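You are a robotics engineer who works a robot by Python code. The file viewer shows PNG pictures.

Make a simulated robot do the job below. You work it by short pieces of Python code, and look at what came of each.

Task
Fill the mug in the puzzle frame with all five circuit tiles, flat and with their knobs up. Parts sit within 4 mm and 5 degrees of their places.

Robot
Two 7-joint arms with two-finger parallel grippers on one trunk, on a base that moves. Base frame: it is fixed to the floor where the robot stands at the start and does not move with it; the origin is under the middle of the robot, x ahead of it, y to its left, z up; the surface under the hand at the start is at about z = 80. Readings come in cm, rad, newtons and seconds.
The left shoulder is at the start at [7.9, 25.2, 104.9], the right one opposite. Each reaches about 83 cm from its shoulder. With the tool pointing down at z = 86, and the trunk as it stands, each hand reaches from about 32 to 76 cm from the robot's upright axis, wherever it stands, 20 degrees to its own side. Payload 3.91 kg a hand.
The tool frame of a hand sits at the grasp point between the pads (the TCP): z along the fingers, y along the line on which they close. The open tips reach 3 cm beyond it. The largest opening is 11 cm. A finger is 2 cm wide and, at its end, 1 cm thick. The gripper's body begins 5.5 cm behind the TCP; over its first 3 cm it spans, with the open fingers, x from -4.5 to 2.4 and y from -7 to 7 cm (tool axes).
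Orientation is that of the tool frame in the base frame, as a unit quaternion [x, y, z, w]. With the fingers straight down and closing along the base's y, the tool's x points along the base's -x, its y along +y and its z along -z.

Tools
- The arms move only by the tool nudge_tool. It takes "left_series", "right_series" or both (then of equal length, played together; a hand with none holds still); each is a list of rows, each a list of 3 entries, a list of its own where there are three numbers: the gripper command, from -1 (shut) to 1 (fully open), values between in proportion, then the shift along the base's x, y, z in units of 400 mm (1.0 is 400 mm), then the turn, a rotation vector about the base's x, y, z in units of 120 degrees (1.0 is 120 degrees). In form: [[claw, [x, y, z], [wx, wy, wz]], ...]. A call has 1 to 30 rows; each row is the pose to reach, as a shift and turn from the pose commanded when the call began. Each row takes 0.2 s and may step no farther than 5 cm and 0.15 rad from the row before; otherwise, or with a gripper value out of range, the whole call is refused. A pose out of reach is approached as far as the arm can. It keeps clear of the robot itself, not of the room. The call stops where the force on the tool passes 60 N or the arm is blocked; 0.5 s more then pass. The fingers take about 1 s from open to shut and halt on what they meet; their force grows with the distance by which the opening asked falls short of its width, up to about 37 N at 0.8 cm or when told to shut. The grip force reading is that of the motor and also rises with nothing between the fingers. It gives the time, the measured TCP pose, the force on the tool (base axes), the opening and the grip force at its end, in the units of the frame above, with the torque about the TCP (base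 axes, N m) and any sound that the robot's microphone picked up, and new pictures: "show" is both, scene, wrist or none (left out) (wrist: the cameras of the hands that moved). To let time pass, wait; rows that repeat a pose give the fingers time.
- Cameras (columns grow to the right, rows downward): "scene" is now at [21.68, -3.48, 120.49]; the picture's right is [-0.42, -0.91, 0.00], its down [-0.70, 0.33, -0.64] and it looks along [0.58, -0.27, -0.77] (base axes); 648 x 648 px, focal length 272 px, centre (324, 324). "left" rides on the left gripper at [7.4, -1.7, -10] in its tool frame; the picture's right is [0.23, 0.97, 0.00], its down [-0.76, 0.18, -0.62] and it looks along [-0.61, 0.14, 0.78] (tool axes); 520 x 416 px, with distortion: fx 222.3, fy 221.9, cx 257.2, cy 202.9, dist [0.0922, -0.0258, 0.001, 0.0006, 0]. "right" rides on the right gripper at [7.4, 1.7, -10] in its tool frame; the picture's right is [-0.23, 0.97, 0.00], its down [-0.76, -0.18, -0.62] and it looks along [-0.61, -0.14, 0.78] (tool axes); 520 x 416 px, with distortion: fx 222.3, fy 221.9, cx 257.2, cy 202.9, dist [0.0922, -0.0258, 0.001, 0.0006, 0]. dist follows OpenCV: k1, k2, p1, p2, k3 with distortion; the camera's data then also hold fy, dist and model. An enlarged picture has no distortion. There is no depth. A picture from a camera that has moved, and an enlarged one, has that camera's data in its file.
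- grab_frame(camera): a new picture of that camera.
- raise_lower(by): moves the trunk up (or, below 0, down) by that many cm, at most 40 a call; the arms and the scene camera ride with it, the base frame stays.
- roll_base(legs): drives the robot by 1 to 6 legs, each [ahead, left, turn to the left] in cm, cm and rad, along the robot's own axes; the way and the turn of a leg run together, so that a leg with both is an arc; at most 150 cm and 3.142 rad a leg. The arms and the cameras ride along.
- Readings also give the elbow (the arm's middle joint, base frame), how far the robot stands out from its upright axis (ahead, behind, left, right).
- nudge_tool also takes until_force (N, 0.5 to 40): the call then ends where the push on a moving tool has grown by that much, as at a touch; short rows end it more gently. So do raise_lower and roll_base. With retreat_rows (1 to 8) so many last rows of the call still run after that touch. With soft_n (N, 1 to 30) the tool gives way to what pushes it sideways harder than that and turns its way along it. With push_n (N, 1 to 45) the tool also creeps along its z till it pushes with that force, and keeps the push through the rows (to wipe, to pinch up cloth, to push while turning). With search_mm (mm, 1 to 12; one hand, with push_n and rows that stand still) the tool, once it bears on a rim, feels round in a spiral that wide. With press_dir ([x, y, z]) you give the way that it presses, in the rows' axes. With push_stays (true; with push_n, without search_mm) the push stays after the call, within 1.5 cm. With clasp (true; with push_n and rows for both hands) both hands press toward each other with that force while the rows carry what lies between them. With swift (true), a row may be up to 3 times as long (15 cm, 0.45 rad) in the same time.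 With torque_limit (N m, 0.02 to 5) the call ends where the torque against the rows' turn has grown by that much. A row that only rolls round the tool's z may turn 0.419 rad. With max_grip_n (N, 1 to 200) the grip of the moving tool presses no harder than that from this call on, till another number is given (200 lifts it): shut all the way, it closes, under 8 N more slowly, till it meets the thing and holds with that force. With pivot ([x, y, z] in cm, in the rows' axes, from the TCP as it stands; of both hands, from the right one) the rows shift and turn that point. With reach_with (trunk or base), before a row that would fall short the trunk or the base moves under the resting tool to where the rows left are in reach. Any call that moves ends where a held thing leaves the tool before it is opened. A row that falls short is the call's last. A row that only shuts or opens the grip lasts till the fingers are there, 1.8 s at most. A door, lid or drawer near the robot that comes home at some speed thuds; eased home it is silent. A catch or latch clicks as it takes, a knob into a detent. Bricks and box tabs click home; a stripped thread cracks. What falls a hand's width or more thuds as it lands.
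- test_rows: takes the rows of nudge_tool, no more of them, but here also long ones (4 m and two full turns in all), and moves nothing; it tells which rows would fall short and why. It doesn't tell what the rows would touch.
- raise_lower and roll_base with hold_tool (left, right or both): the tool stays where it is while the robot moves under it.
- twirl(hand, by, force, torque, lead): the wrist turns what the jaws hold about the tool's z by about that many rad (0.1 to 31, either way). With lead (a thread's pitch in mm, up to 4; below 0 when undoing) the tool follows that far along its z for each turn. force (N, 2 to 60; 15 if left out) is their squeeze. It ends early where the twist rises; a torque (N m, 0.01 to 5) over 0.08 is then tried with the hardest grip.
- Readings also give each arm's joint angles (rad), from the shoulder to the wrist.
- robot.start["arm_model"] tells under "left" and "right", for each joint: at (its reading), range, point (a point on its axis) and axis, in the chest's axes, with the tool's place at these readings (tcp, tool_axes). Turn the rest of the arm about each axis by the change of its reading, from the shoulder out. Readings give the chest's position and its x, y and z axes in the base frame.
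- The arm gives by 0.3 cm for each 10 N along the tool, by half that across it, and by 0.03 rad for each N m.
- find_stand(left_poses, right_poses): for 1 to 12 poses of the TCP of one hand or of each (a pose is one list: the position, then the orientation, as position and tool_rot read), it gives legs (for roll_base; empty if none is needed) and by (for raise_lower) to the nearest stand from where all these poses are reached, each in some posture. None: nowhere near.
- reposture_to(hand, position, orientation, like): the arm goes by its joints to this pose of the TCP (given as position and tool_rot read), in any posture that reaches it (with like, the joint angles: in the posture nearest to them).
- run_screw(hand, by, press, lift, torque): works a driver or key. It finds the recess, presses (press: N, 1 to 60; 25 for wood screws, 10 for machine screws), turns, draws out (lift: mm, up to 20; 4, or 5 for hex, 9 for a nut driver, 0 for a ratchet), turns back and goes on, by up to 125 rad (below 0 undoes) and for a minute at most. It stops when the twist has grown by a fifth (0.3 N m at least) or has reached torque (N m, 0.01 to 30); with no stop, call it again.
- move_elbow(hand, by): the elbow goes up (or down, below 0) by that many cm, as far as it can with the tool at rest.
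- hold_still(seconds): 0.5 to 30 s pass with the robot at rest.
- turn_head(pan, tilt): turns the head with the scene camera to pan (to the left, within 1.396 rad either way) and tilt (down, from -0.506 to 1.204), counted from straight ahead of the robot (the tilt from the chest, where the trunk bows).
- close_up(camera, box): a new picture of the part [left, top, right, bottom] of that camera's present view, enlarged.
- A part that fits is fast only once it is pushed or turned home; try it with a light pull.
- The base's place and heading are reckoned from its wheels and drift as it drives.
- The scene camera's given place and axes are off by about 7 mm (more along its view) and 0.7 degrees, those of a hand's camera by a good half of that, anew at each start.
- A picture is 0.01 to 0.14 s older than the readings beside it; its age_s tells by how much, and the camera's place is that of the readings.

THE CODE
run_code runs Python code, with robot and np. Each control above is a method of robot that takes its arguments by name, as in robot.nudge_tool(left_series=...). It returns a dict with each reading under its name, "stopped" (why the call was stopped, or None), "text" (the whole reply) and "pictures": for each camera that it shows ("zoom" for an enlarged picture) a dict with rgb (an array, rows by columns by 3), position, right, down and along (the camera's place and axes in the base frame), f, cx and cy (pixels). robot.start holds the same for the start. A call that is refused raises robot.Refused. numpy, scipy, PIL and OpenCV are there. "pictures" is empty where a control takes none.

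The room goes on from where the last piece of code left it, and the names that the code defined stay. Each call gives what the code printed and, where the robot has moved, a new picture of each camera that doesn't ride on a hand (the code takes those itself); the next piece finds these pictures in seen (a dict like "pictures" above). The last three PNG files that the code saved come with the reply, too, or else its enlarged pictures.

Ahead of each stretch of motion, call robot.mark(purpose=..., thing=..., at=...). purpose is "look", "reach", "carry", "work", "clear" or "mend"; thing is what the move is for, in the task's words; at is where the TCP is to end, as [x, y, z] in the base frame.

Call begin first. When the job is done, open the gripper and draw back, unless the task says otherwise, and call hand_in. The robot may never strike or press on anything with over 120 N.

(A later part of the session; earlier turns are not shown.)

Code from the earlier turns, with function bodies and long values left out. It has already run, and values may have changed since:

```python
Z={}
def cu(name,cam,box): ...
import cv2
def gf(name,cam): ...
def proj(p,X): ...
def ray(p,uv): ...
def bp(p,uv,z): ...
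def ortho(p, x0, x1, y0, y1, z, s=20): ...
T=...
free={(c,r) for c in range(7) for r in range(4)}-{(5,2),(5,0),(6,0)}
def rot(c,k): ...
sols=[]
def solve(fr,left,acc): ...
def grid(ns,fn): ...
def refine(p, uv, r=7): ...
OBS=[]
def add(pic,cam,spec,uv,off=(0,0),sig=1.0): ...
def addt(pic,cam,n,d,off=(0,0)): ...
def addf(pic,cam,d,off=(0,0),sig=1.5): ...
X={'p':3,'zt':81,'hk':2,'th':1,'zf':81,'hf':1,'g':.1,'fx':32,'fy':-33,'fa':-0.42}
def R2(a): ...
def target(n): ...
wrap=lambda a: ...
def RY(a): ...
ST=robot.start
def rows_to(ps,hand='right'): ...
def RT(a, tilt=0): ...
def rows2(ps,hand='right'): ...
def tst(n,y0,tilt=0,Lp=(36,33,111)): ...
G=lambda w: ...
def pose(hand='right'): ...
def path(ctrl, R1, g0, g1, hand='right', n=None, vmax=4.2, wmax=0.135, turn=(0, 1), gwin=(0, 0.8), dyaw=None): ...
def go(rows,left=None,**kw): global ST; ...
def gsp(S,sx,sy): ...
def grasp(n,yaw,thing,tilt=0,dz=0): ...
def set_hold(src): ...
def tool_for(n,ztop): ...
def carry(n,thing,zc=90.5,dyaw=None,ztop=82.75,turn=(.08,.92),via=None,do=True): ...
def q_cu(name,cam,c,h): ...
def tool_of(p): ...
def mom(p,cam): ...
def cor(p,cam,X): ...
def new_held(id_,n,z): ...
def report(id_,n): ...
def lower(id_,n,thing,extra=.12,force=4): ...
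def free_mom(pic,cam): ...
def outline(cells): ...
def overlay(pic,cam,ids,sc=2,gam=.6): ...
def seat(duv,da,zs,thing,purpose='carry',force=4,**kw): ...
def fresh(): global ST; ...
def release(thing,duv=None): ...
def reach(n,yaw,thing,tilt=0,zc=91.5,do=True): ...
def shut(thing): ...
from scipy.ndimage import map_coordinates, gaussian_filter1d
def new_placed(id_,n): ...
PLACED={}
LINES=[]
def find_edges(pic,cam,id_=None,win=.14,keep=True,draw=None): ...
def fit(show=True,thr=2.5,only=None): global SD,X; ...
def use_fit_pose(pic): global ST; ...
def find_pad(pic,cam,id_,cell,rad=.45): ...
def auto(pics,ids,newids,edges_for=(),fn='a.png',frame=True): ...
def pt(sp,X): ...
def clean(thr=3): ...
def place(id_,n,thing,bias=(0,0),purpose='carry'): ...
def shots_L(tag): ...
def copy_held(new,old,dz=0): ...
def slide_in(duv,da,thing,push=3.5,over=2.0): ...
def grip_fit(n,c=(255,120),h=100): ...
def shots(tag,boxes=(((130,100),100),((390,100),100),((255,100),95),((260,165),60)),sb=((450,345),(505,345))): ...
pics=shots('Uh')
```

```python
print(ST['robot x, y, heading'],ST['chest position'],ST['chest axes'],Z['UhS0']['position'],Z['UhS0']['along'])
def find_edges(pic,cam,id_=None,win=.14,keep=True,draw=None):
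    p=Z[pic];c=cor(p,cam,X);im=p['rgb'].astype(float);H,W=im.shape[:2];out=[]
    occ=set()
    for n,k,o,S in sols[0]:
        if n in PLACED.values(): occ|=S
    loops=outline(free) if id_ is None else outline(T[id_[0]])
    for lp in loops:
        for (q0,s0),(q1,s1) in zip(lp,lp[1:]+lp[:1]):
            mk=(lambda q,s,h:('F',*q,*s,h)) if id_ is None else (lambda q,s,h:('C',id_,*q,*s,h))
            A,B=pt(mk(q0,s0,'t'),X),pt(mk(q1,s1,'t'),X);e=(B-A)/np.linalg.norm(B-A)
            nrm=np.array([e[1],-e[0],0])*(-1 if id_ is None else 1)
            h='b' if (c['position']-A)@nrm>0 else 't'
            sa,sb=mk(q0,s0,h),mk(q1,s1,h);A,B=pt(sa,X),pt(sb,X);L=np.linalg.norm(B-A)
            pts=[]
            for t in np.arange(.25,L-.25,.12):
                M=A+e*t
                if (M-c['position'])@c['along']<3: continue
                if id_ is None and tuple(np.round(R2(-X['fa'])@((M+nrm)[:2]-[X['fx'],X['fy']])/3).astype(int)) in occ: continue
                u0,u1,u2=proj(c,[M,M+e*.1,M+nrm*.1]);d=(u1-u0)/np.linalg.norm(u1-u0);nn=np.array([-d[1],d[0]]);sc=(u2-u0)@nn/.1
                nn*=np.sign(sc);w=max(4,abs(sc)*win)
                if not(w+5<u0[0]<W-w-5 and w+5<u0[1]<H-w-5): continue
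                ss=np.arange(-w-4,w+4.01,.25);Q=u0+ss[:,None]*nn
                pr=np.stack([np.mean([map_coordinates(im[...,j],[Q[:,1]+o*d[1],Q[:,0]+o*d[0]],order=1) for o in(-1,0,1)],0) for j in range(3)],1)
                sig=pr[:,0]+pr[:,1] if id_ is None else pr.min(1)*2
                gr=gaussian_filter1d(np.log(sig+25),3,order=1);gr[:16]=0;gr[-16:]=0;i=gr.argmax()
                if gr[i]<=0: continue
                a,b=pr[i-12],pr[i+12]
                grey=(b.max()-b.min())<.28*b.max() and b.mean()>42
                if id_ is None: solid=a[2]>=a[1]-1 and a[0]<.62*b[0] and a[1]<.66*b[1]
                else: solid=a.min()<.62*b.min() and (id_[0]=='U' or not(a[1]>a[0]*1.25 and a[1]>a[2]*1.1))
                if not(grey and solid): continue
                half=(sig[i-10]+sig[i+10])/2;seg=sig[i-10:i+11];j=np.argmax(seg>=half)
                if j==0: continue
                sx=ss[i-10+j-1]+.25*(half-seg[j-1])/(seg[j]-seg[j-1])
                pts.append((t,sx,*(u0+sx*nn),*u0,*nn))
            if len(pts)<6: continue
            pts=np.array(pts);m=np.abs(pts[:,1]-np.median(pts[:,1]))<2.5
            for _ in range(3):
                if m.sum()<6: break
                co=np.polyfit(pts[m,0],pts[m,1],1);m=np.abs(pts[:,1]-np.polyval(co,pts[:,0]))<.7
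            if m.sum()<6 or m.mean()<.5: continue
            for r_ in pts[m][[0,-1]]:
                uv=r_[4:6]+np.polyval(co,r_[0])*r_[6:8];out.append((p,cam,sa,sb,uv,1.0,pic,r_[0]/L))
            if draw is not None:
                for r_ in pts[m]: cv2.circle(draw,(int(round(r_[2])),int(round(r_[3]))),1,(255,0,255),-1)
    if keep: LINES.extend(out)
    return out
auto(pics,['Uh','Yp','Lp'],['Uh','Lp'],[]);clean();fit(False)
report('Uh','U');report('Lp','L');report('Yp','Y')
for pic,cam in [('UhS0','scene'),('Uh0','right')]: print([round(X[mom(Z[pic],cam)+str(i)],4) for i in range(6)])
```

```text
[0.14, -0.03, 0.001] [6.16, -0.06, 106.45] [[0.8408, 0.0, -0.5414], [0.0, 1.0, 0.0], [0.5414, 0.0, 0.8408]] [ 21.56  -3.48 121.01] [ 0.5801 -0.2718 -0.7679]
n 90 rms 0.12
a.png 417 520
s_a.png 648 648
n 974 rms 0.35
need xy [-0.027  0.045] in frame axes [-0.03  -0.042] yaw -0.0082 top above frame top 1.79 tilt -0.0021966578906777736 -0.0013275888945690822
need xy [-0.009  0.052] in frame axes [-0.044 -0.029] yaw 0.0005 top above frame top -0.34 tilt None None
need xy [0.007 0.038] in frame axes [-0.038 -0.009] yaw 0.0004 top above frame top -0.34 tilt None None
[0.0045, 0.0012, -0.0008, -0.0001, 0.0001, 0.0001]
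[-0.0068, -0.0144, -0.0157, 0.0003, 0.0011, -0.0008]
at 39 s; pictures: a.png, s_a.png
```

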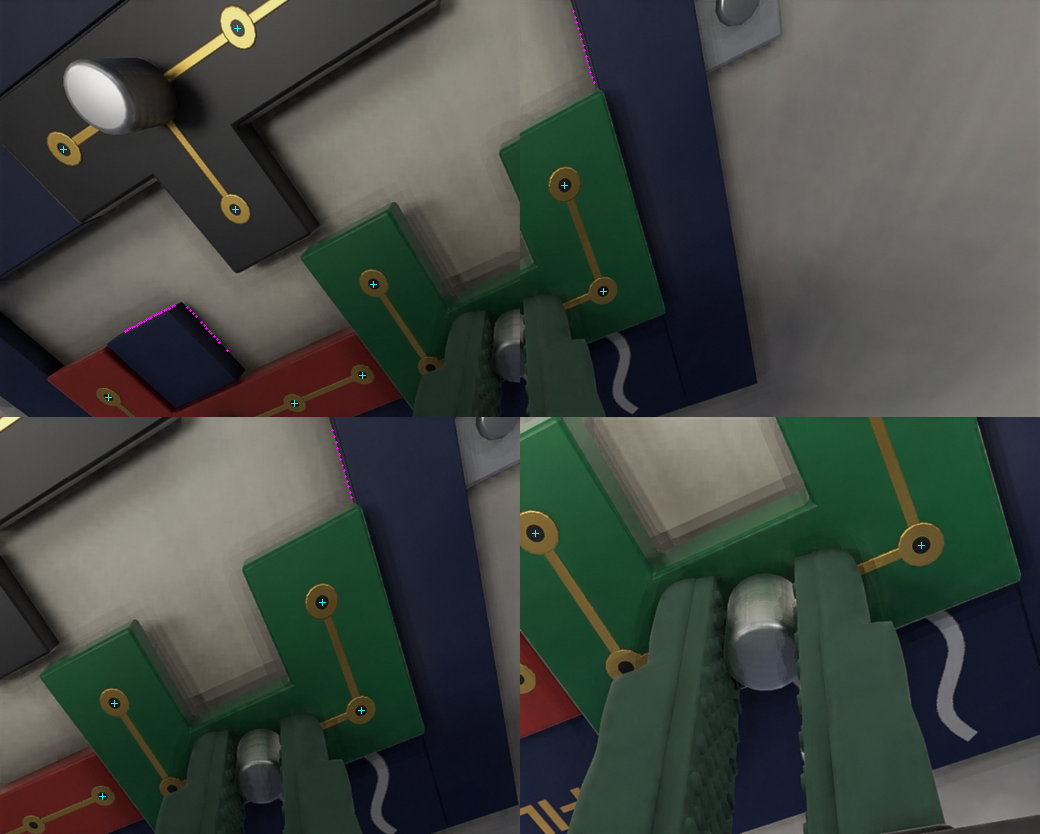

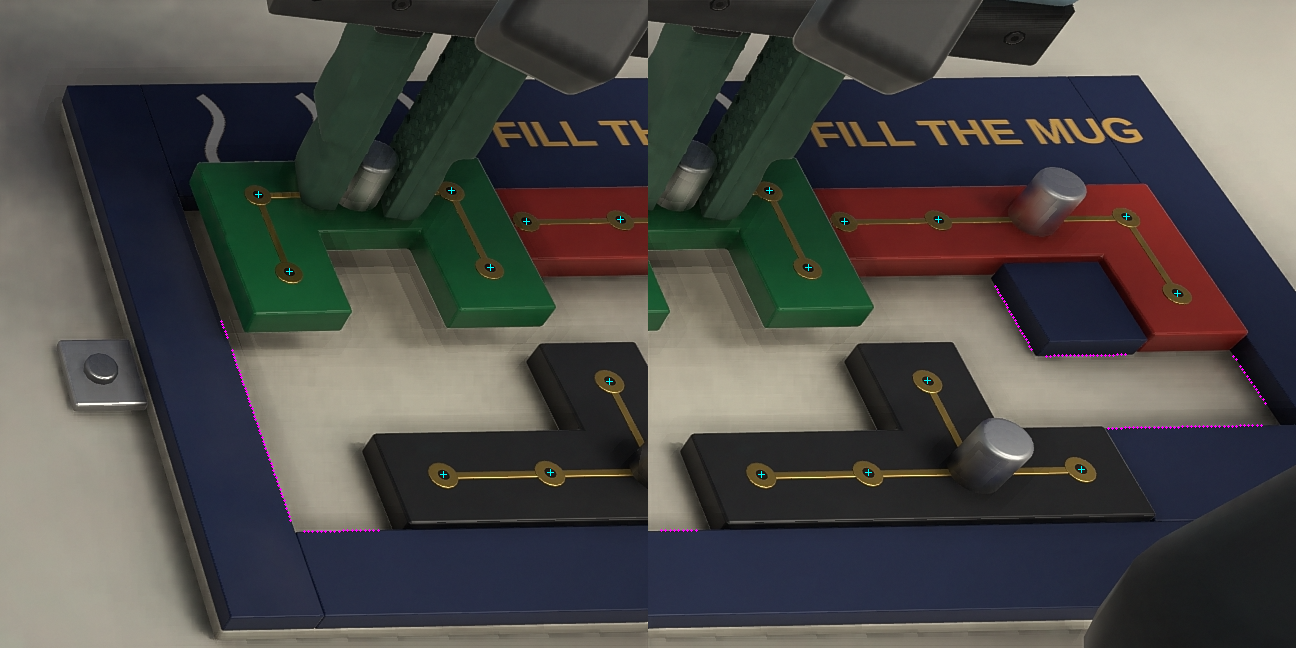

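```python
def place2(id_,n,thing,bias=(0,0),end=(0,0),purpose='carry',rim=.27+.95):
    d,da=report(id_,n);duv=R2(-X['fa'])@d
    top=X['zt']+X[id_+'dz']-X['zf'];h=top-.27;r=top-rim
    zs=[max(r-.3,.05),max(r-.05,.1),r+.15,r+.35,h-.4,h-.2,h,h+.16];ws=[0,0,0,0,.3,.7,1,1]
    fresh();p0=pose()[0];rows=[]
    for z,w in zip(zs,ws):
        e=R2(X['fa'])@(duv+(1-w)*np.array(bias)+w*np.array(end))
        rows.append([-1.,[e[0]/40,e[1]/40,-z/40],[0,0,da/np.radians(120)]])
    robot.mark(purpose=purpose,thing=thing,at=[float(v) for v in p0+[*e,-h]])
    go(rows,until_force=4);fresh();w=pose()[0]-p0;print('went down',-w[2].round(2),'floor at',round(h,2),'rim at',round(r,2));return w[2]
dz=place2('Uh','U','green circuit tile',bias=(.045,-.10),end=(-.01,.0))
pics=shots('Ui');copy_held('Ui','Uh',dz)
auto(pics,['Ui','Yp','Lp'],['Ui'],[]);report('Ui','U')
```

```text
need xy [-0.027  0.045] in frame axes [-0.03  -0.042] yaw -0.0082 top above frame top 1.79 tilt -0.0021966578906777736 -0.0013275888945690822
t 41.1 stopped None pos [ 40.38 -39.19  84.68] yaw -0.6239 z-axis [ 0.  0. -1.] F [0.9, -0.4, 1.8] Tq [0.0, 0.1, 0.01] open 1.33 grip 14.0 q [2.009, 1.421, -1.482, 2.161, -1.611, 1.546, -1.78] elbow [15.82, -57.51, 104.67]
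went down 1.43 floor at 1.52 rim at 0.57
n 84 rms 0.10
a.png 417 520
s_a.png 648 648
need xy [0.017 0.016] in frame axes [-0.022  0.009] yaw 0.0075 top above frame top 0.30 tilt -0.0006249104815852301 0.0008018499869107493
at 41 s; pictures: scene, UiS1.png, a.png, s_a.png
```

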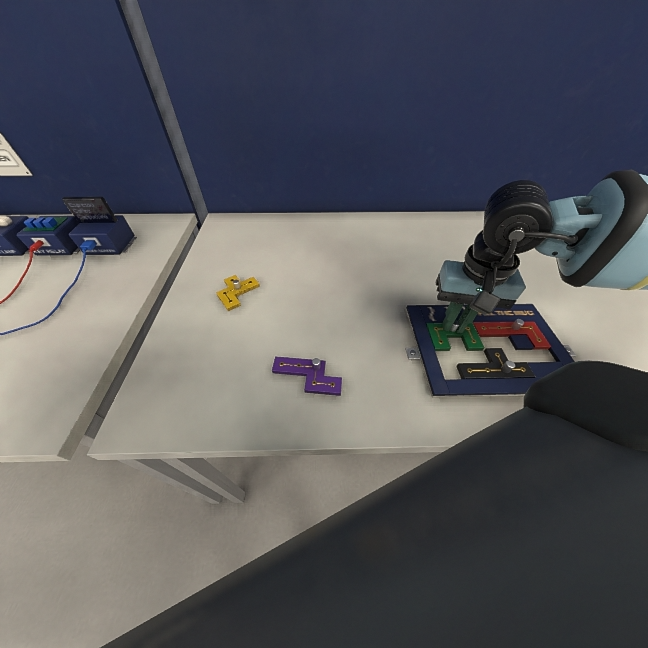

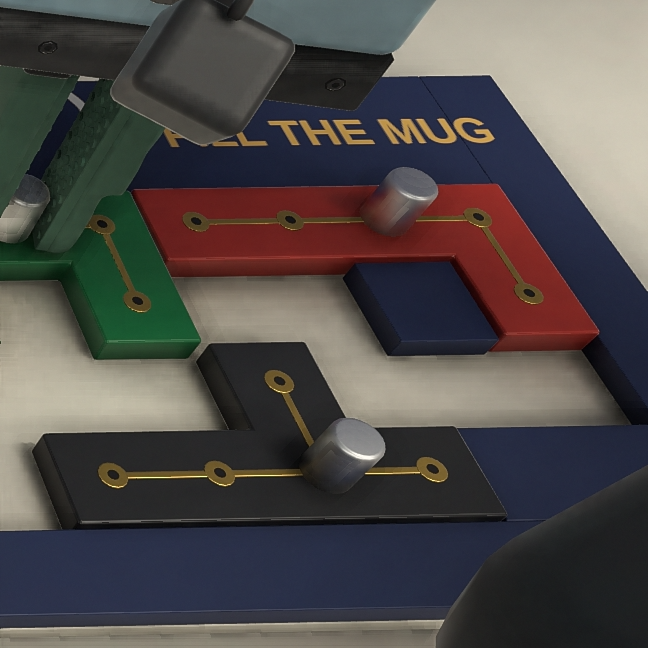

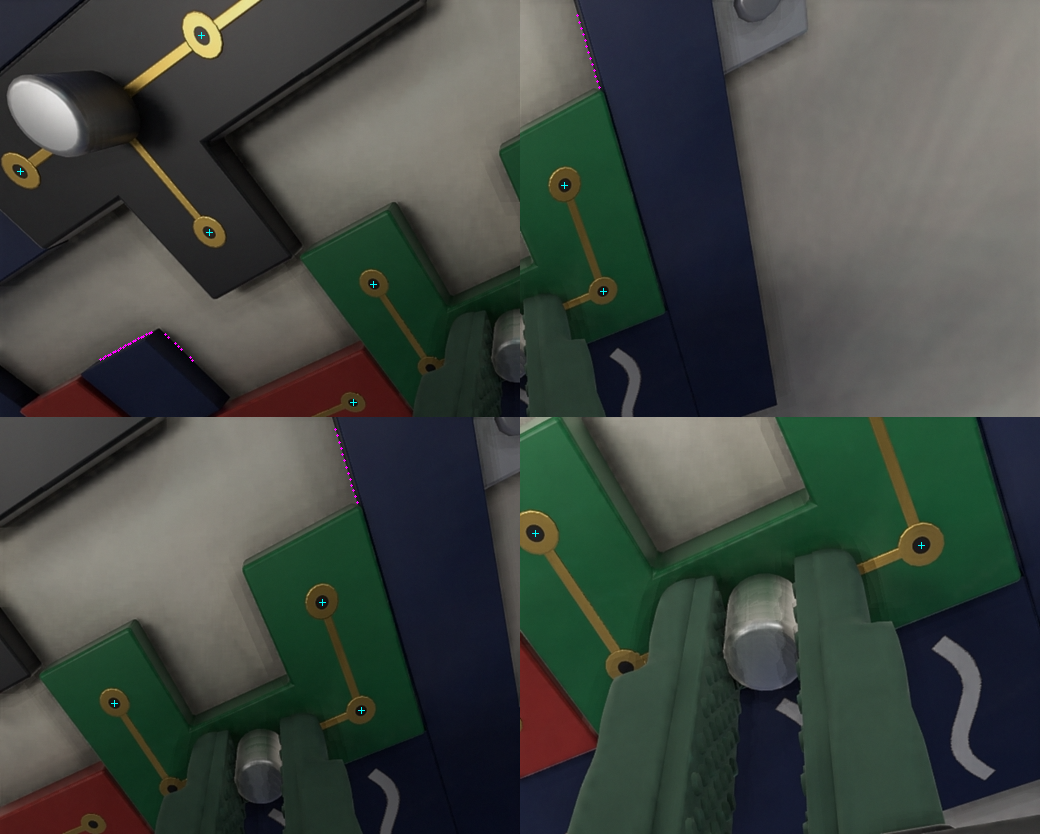

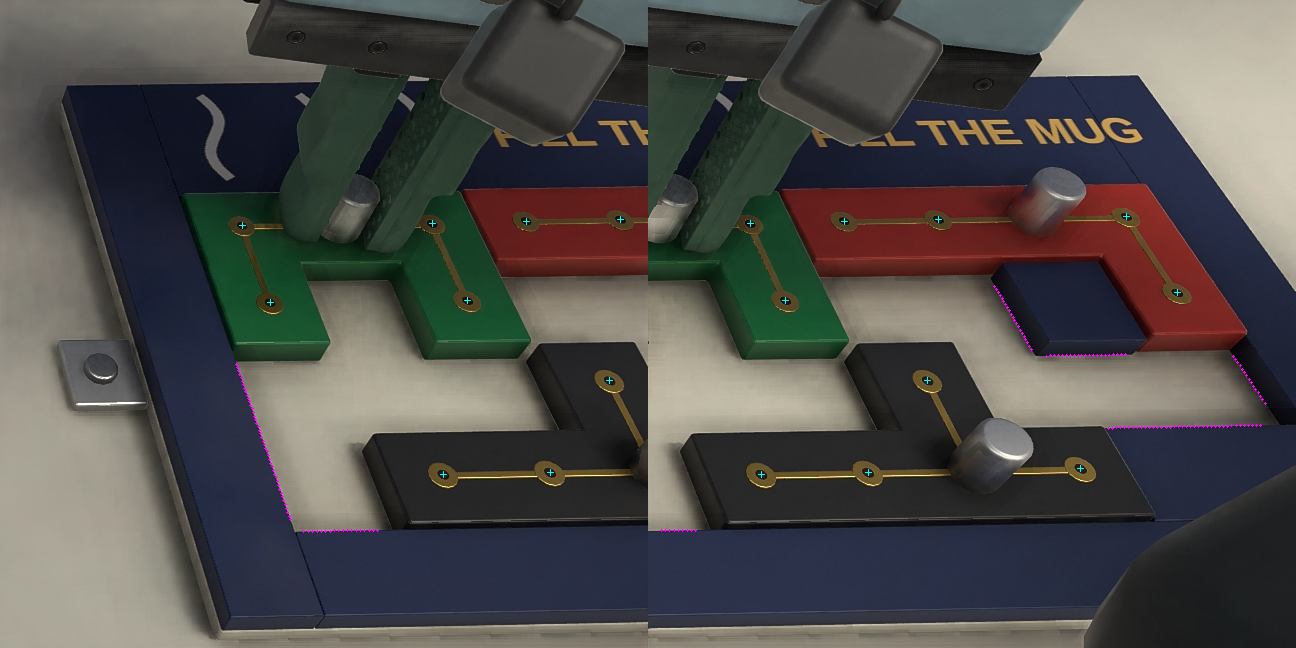

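```python
release('green circuit tile')
print([round(X['F'+k],3) for k in 'xya'])
_=reach('F',.05,'yellow circuit tile',tilt=.12)
print(pose()[0],pose()[2])
q_cu('F1','right',(255,130),100);q_cu('S13','scene',(237,285),54)
```

```text
t 41.9 stopped None pos [ 40.35 -39.16  84.67] yaw -0.6220 z-axis [-0.0013  0.0025 -1.    ] F [-0.1, -0.3, 1.7] Tq [0.02, -0.04, -0.02] open 3.6 grip 0.1 q [2.007, 1.422, -1.482, 2.161, -1.611, 1.545, -1.782] elbow [15.82, -57.51, 104.67]
left_mean force: [-0.12, -0.07, -0.15]
right_mean force: [-0.21, -0.11, 2.02]
[69.262, -5.292, -1.372]
17 every row is in reach [68.90364756 -5.30991969 84.22419567]
[(40.4, -39.2, 85.9, 0.0), (40.4, -39.2, 88.7, 0.0), (41.8, -37.6, 90.8, 0.0), (44.1, -34.8, 91.1, 0.1), (46.5, -32.0, 91.3, 0.2), (48.9, -29.1, 91.4, 0.2), (51.2, -26.3, 91.5, 0.3), (53.6, -23.5, 91.5, 0.3), (56.0, -20.7, 91.5, 0.4), (58.3, -17.9, 91.5, 0.4), (60.7, -15.1, 91.4, 0.5), (63.1, -12.2, 91.3, 0.6), (65.4, -9.4, 91.1, 0.6), (67.8, -6.6, 90.7, 0.7), (68.9, -5.3, 88.3, 0.7), (68.9, -5.3, 85.5, 0.7), (68.9, -5.3, 84.2, 0.7)]
t 45.7 stopped None pos [68.77 -5.2  84.06] yaw 0.0540 z-axis [ 0.1157  0.0051 -0.9933] F [0.5, 0.4, -0.6] Tq [0.02, 0.05, 0.0] open 3.59 grip 0.1 q [2.105, 0.014, -1.543, 0.707, -1.688, 1.463, -2.498] elbow [41.4, -22.62, 103.63]
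[68.8835182  -5.22856606 84.06883471] 0.053056995120919215
at 46 s; pictures: scene, F1.png, S13.png
```

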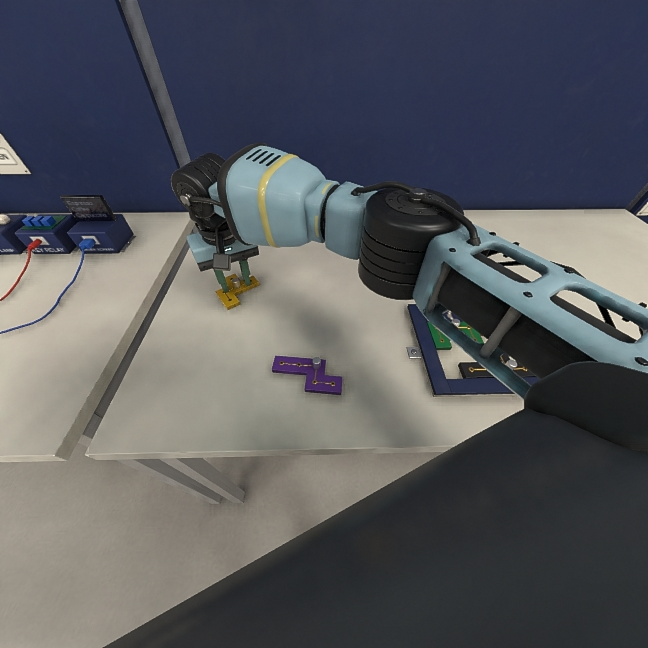

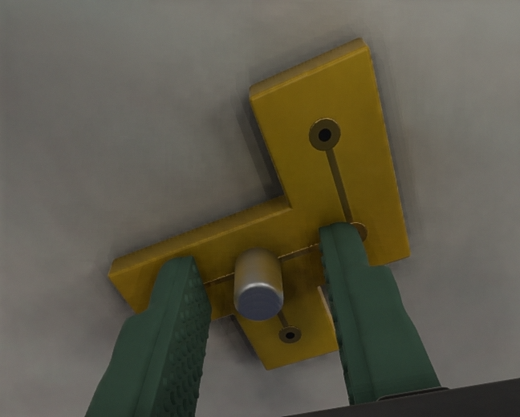

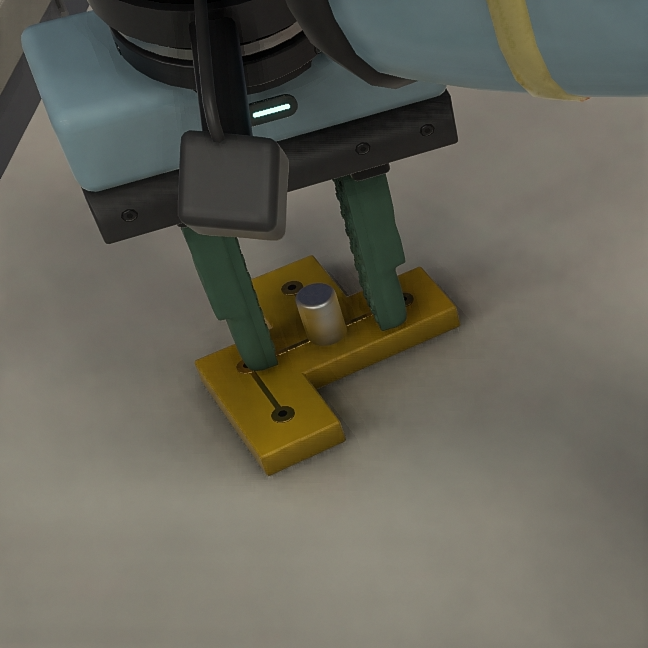

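```python
shut('yellow circuit tile')
grip_fit('F',(255,130),100)
carry('F','yellow circuit tile',ztop=X['zf']+1.75,zc=92,do=False)
```

```text
t 47.8 stopped None pos [68.79 -5.21 84.06] yaw 0.0540 z-axis [ 0.1157  0.0051 -0.9933] F [0.3, 0.1, -0.8] Tq [0.03, 0.0, 0.02] open 1.33 grip 10.8 q [2.105, 0.012, -1.545, 0.707, -1.688, 1.463, -2.498] elbow [41.4, -22.62, 103.63]
left_mean force: [-0.02, 0.0, 0.08]
right_mean force: [0.03, -0.16, 0.13]
n 18 rms 0.29
a.png 417 520
[0.023, 0.035, 0.004] pads 3
reading [68.9  -5.24 84.07] fit [69.01 -5.27 84.02]
tile in tool [0.092 0.004 3.151]
17 every row is in reach [ 34.66978773 -36.56130334  86.11568449]
[(68.9, -5.4, 85.2, 0.0), (68.0, -6.2, 87.4, 0.0), (65.9, -8.1, 89.3, -0.0), (63.6, -10.2, 90.5, -0.1), (61.1, -12.5, 91.2, -0.1), (58.6, -14.8, 91.6, -0.2), (56.1, -17.1, 91.9, -0.2), (53.5, -19.4, 92.0, -0.3), (51.0, -21.7, 92.0, -0.3), (48.5, -24.0, 91.9, -0.4), (46.0, -26.3, 91.8, -0.4), (43.5, -28.6, 91.5, -0.5), (41.0, -30.8, 91.1, -0.5), (38.5, -33.1, 90.4, -0.6), (36.2, -35.2, 89.1, -0.6), (34.9, -36.4, 87.3, -0.6), (34.7, -36.6, 86.1, -0.6)]
at 48 s; pictures: scene, F2g.png, a.png
```

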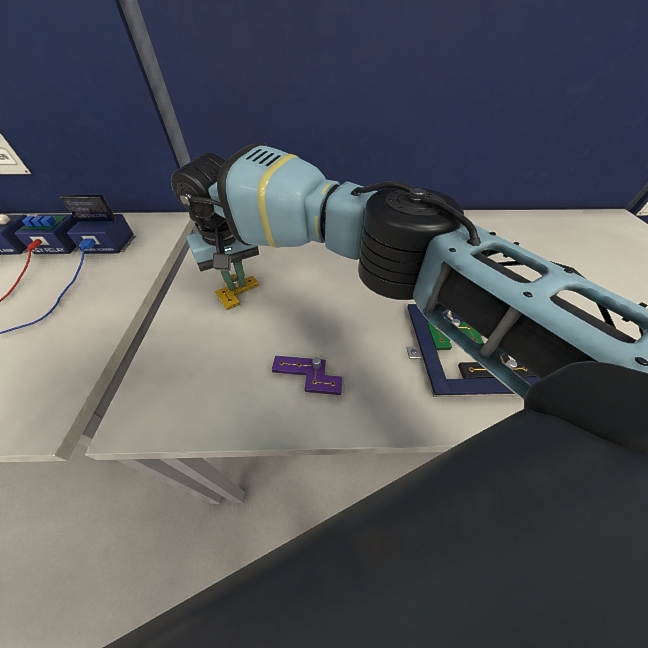

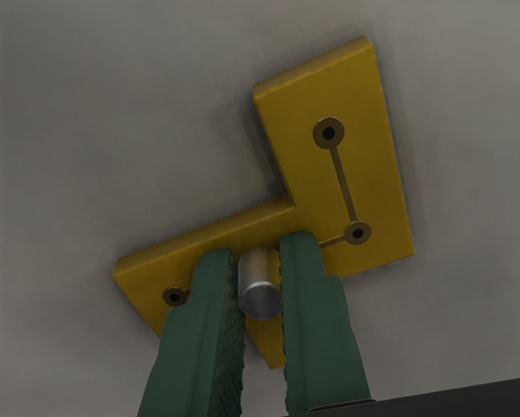

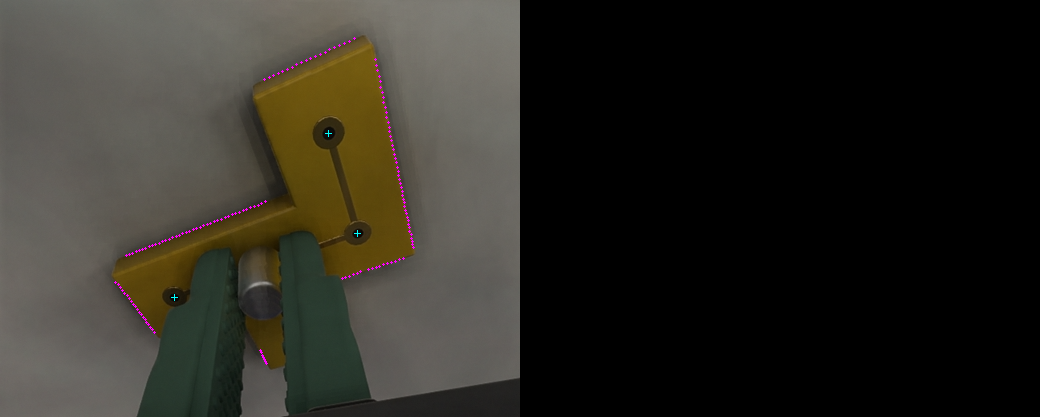

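```python
carry('F','yellow circuit tile',ztop=X['zf']+1.75,zc=92)
fresh()
pics=shots('Fh',boxes=(((130,100),100),((390,100),100),((255,100),95),((260,165),60)));new_held('Fh','F',X['zf']+1.75);new_placed('Up','U')
auto(pics,['Fh','Yp','Lp','Up'],['Fh','Up'],[]);clean();fit(False)
for i in ['Fh','Up','Lp','Yp']: print(i,end=' ');report(i,i[0])
```

```text
17 every row is in reach [ 34.66978773 -36.56130334  86.11568449]
[(68.9, -5.4, 85.2, 0.0), (68.0, -6.2, 87.4, 0.0), (65.9, -8.1, 89.3, -0.0), (63.6, -10.2, 90.5, -0.1), (61.1, -12.5, 91.2, -0.1), (58.6, -14.8, 91.6, -0.2), (56.1, -17.1, 91.9, -0.2), (53.5, -19.4, 92.0, -0.3), (51.0, -21.7, 92.0, -0.3), (48.5, -24.0, 91.9, -0.4), (46.0, -26.3, 91.8, -0.4), (43.5, -28.6, 91.5, -0.5), (41.0, -30.8, 91.1, -0.5), (38.5, -33.1, 90.4, -0.6), (36.2, -35.2, 89.1, -0.6), (34.9, -36.4, 87.3, -0.6), (34.7, -36.6, 86.1, -0.6)]
t 51.6 stopped None pos [ 34.56 -36.56  86.17] yaw -0.5604 z-axis [ 0.1057 -0.0657 -0.9922] F [-0.9, 0.7, 0.2] Tq [0.02, 0.01, -0.01] open 1.32 grip 14.4 q [2.103, 1.541, -1.524, 2.475, -1.691, 1.562, -1.646] elbow [11.75, -58.34, 104.95]
n 84 rms 0.14
a.png 417 520
s_a.png 648 648
n 1160 rms 0.33
Fh need xy [0.026 0.085] in frame axes [-0.088 -0.011] yaw -0.0004 top above frame top 1.70 tilt -0.0005280326793523754 0.0038758019817845607
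Up need xy [-0.036 -0.029] in frame axes [ 0.041 -0.021] yaw -0.0009 top above frame top -0.34 tilt None None
Lp need xy [-0.01   0.051] in frame axes [-0.043 -0.029] yaw 0.0003 top above frame top -0.34 tilt None None
Yp need xy [0.007 0.038] in frame axes [-0.038 -0.009] yaw 0.0002 top above frame top -0.34 tilt None None
at 52 s; pictures: scene, FhS1.png, a.png, s_a.png
```

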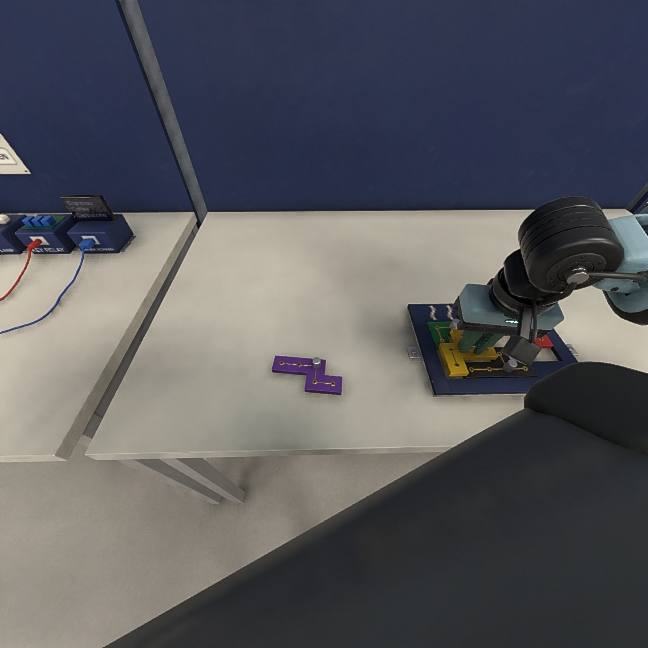

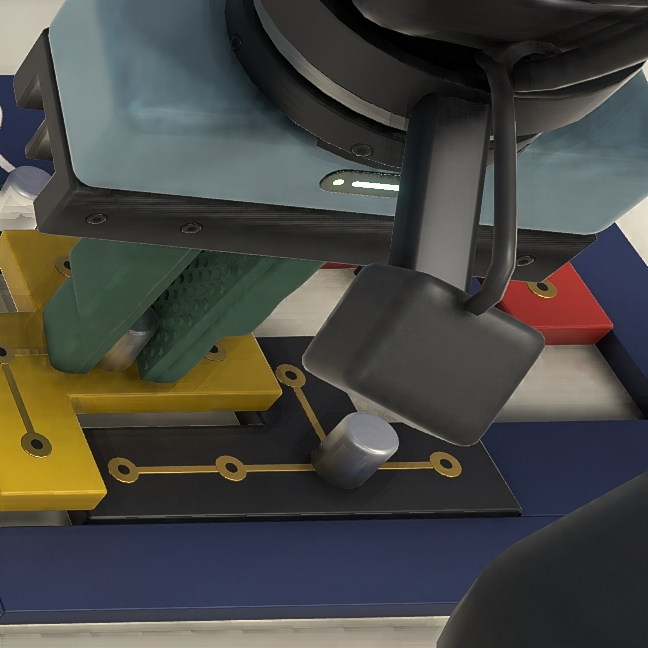

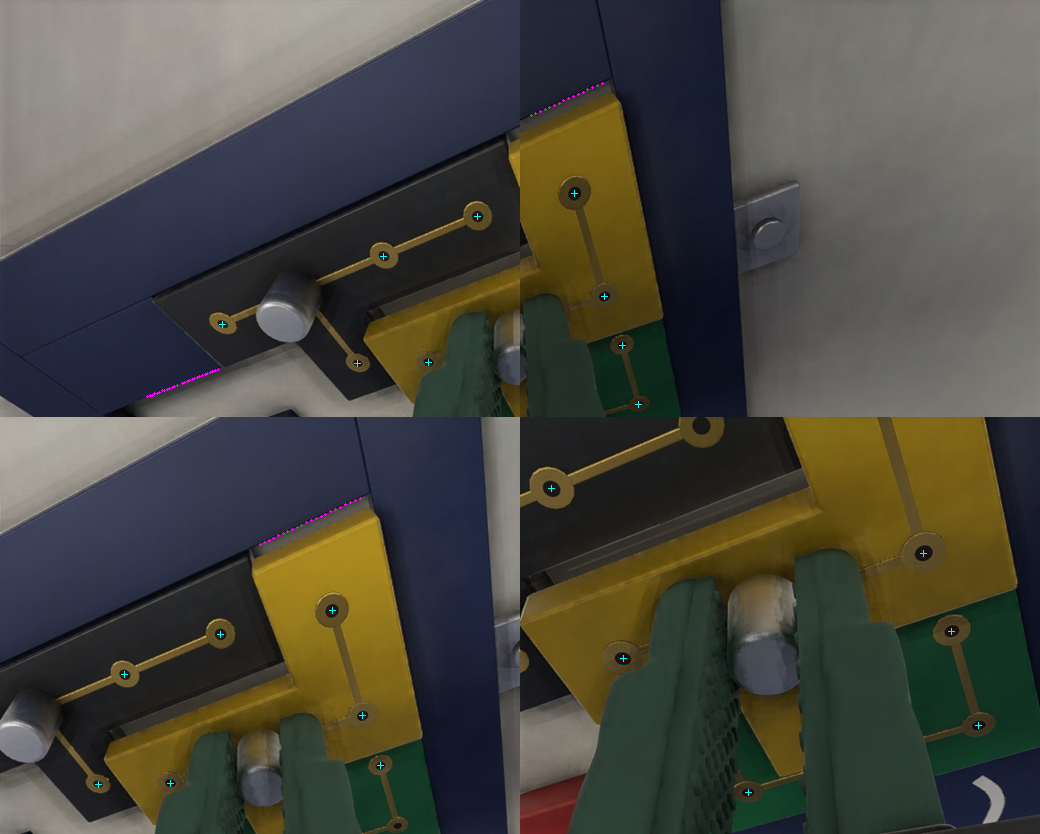

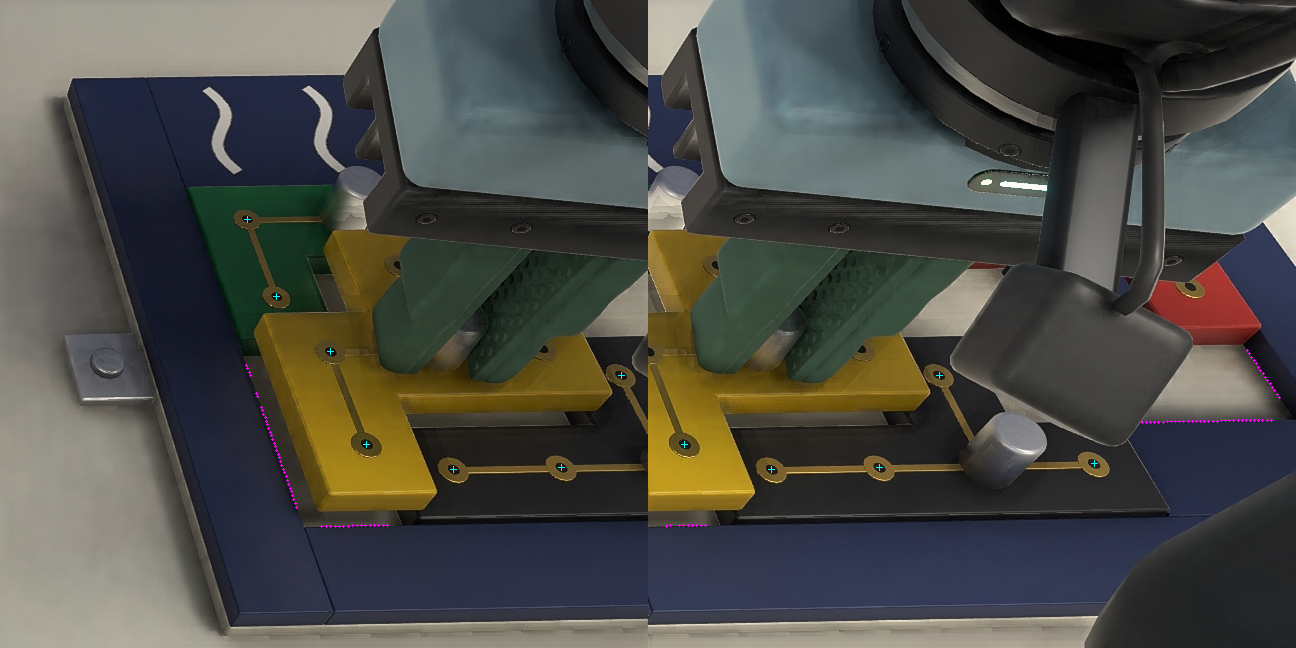

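```python
dz=place2('Fh','F','yellow circuit tile',bias=(.008,.03),end=(.0,.02))
pics=shots('Fi');copy_held('Fi','Fh',dz)
new_placed('Uq','U');new_placed('Yq','Y')
auto(pics,['Fi','Yq','Lp','Uq'],['Fi','Uq','Yq'],[])
for i in ['Fi','Uq','Yq']: print(i,end=' ');report(i,i[0])
```

```text
need xy [0.026 0.085] in frame axes [-0.088 -0.011] yaw -0.0004 top above frame top 1.70 tilt -0.0005280326793523754 0.0038758019817845607
t 53.5 stopped stopped in row 7 (right hand): the force on the tool changed by as much as was asked; the commanded pose now lies on the row's line, as far along as the tool got pos [ 34.74 -36.64  85.06] yaw -0.5603 z-axis [ 0.1044 -0.0633 -0.9925] F [-0.3, -0.7, -0.8] Tq [-0.02, 0.01, -0.02] open 1.32 grip 14.4 q [2.075, 1.534, -1.538, 2.471, -1.724, 1.539, -1.639] elbow [12.09, -58.27, 104.68]
went down 1.1 floor at 1.43 rim at 0.48
n 66 rms 0.13
a.png 417 520
s_a.png 648 648
Fi need xy [-0.09  -0.001] in frame axes [ 0.037 -0.082] yaw -0.0009 top above frame top 0.66 tilt -0.0004722999944337025 0.003231984294448566
Uq need xy [-0.038 -0.023] in frame axes [ 0.036 -0.026] yaw -0.0006 top above frame top -0.34 tilt None None
Yq need xy [0.002 0.039] in frame axes [-0.037 -0.014] yaw 0.0008 top above frame top -0.34 tilt None None
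at 54 s; pictures: scene, FiS1.png, a.png, s_a.png
```

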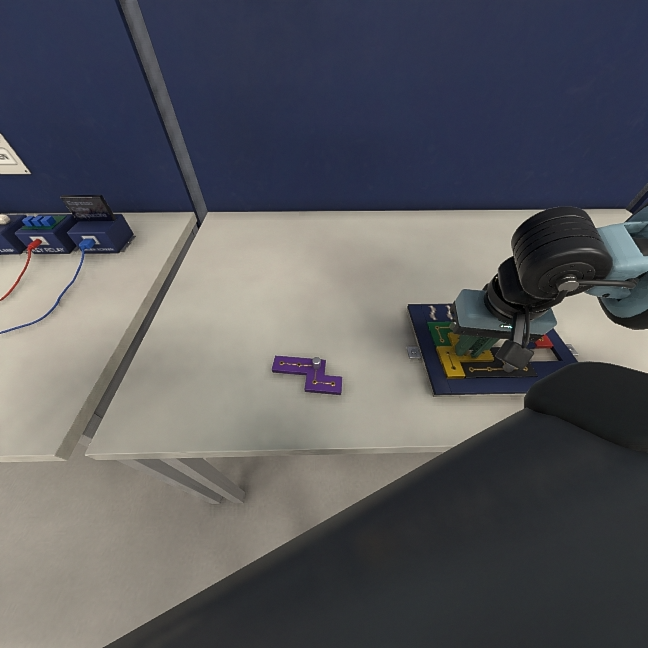

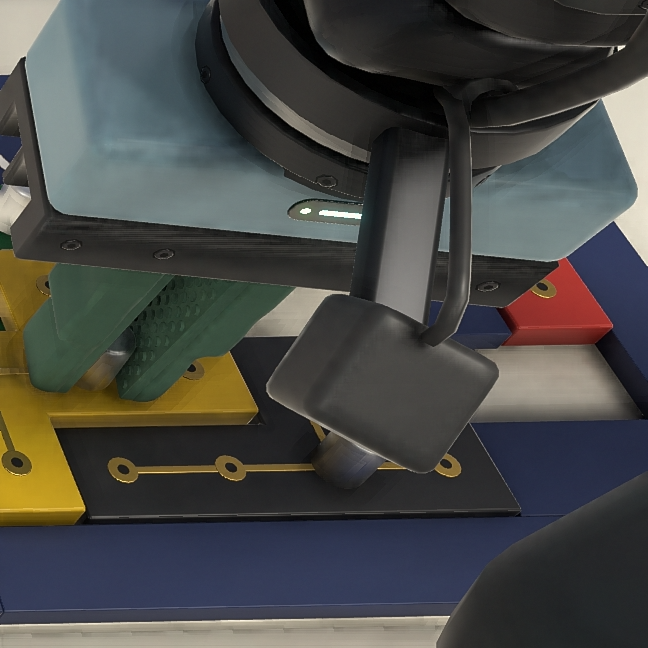

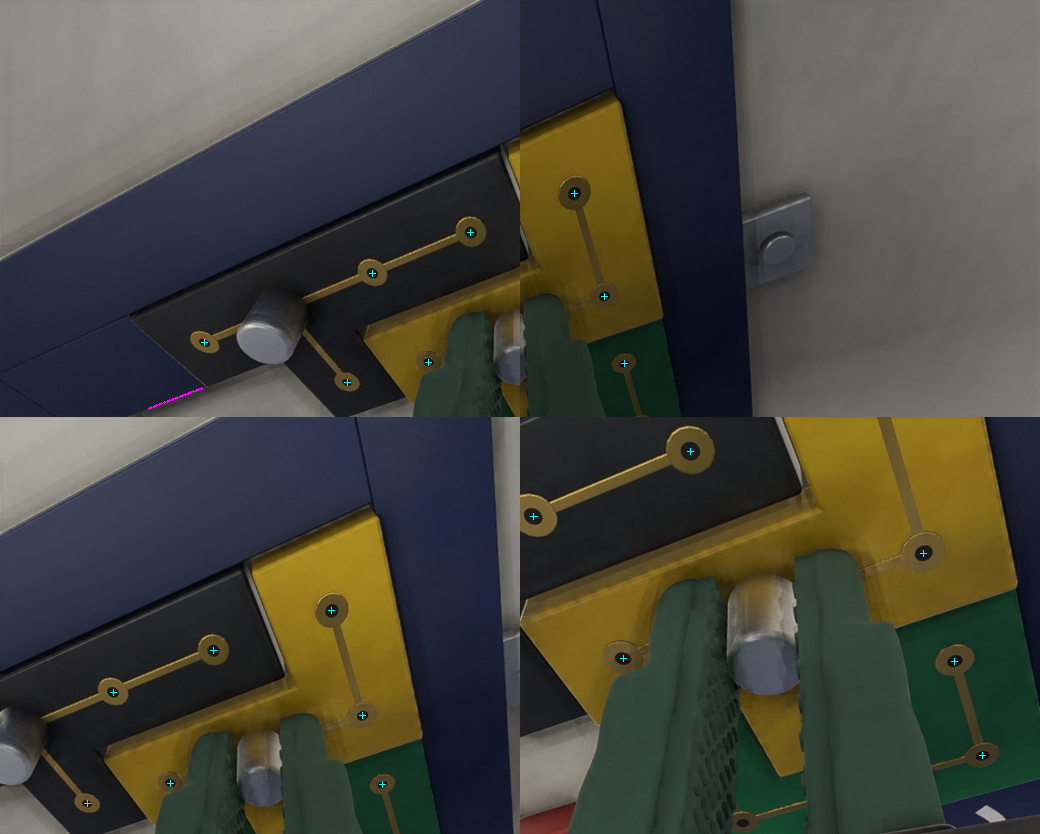

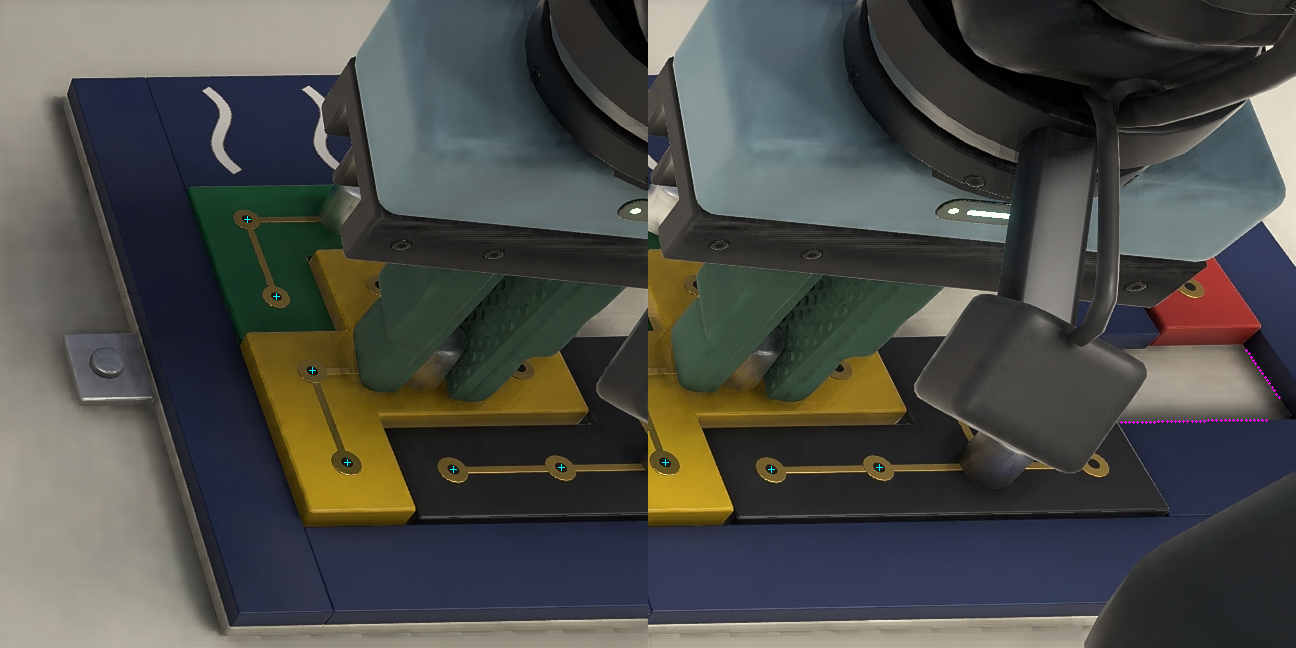

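```python
seat([.035,-.06],0,[.08,.22,.38,.52],'yellow circuit tile',purpose='work',force=6)
pics=shots('Fj');copy_held('Fj','Fi',-.38)
auto(pics,['Fj','Yq','Lp','Uq'],['Fj'],[]);report('Fj','F')
```

```text
t 54.6 stopped None pos [ 34.6  -36.61  84.77] yaw -0.5603 z-axis [ 0.1044 -0.0633 -0.9925] F [0.2, 0.1, 3.2] Tq [-0.01, 0.04, 0.02] open 1.32 grip 14.1 q [2.065, 1.536, -1.543, 2.473, -1.737, 1.529, -1.637] elbow [12.19, -58.37, 104.5]
went [-0.03 -0.09] -0.34
n 66 rms 0.12
a.png 417 520
s_a.png 648 648
need xy [-0.001 -0.034] in frame axes [0.032 0.013] yaw -0.0011 top above frame top 0.29 tilt -0.0008737072076301017 0.00316871244619693
at 55 s; pictures: scene, FjS1.png, a.png, s_a.png
```

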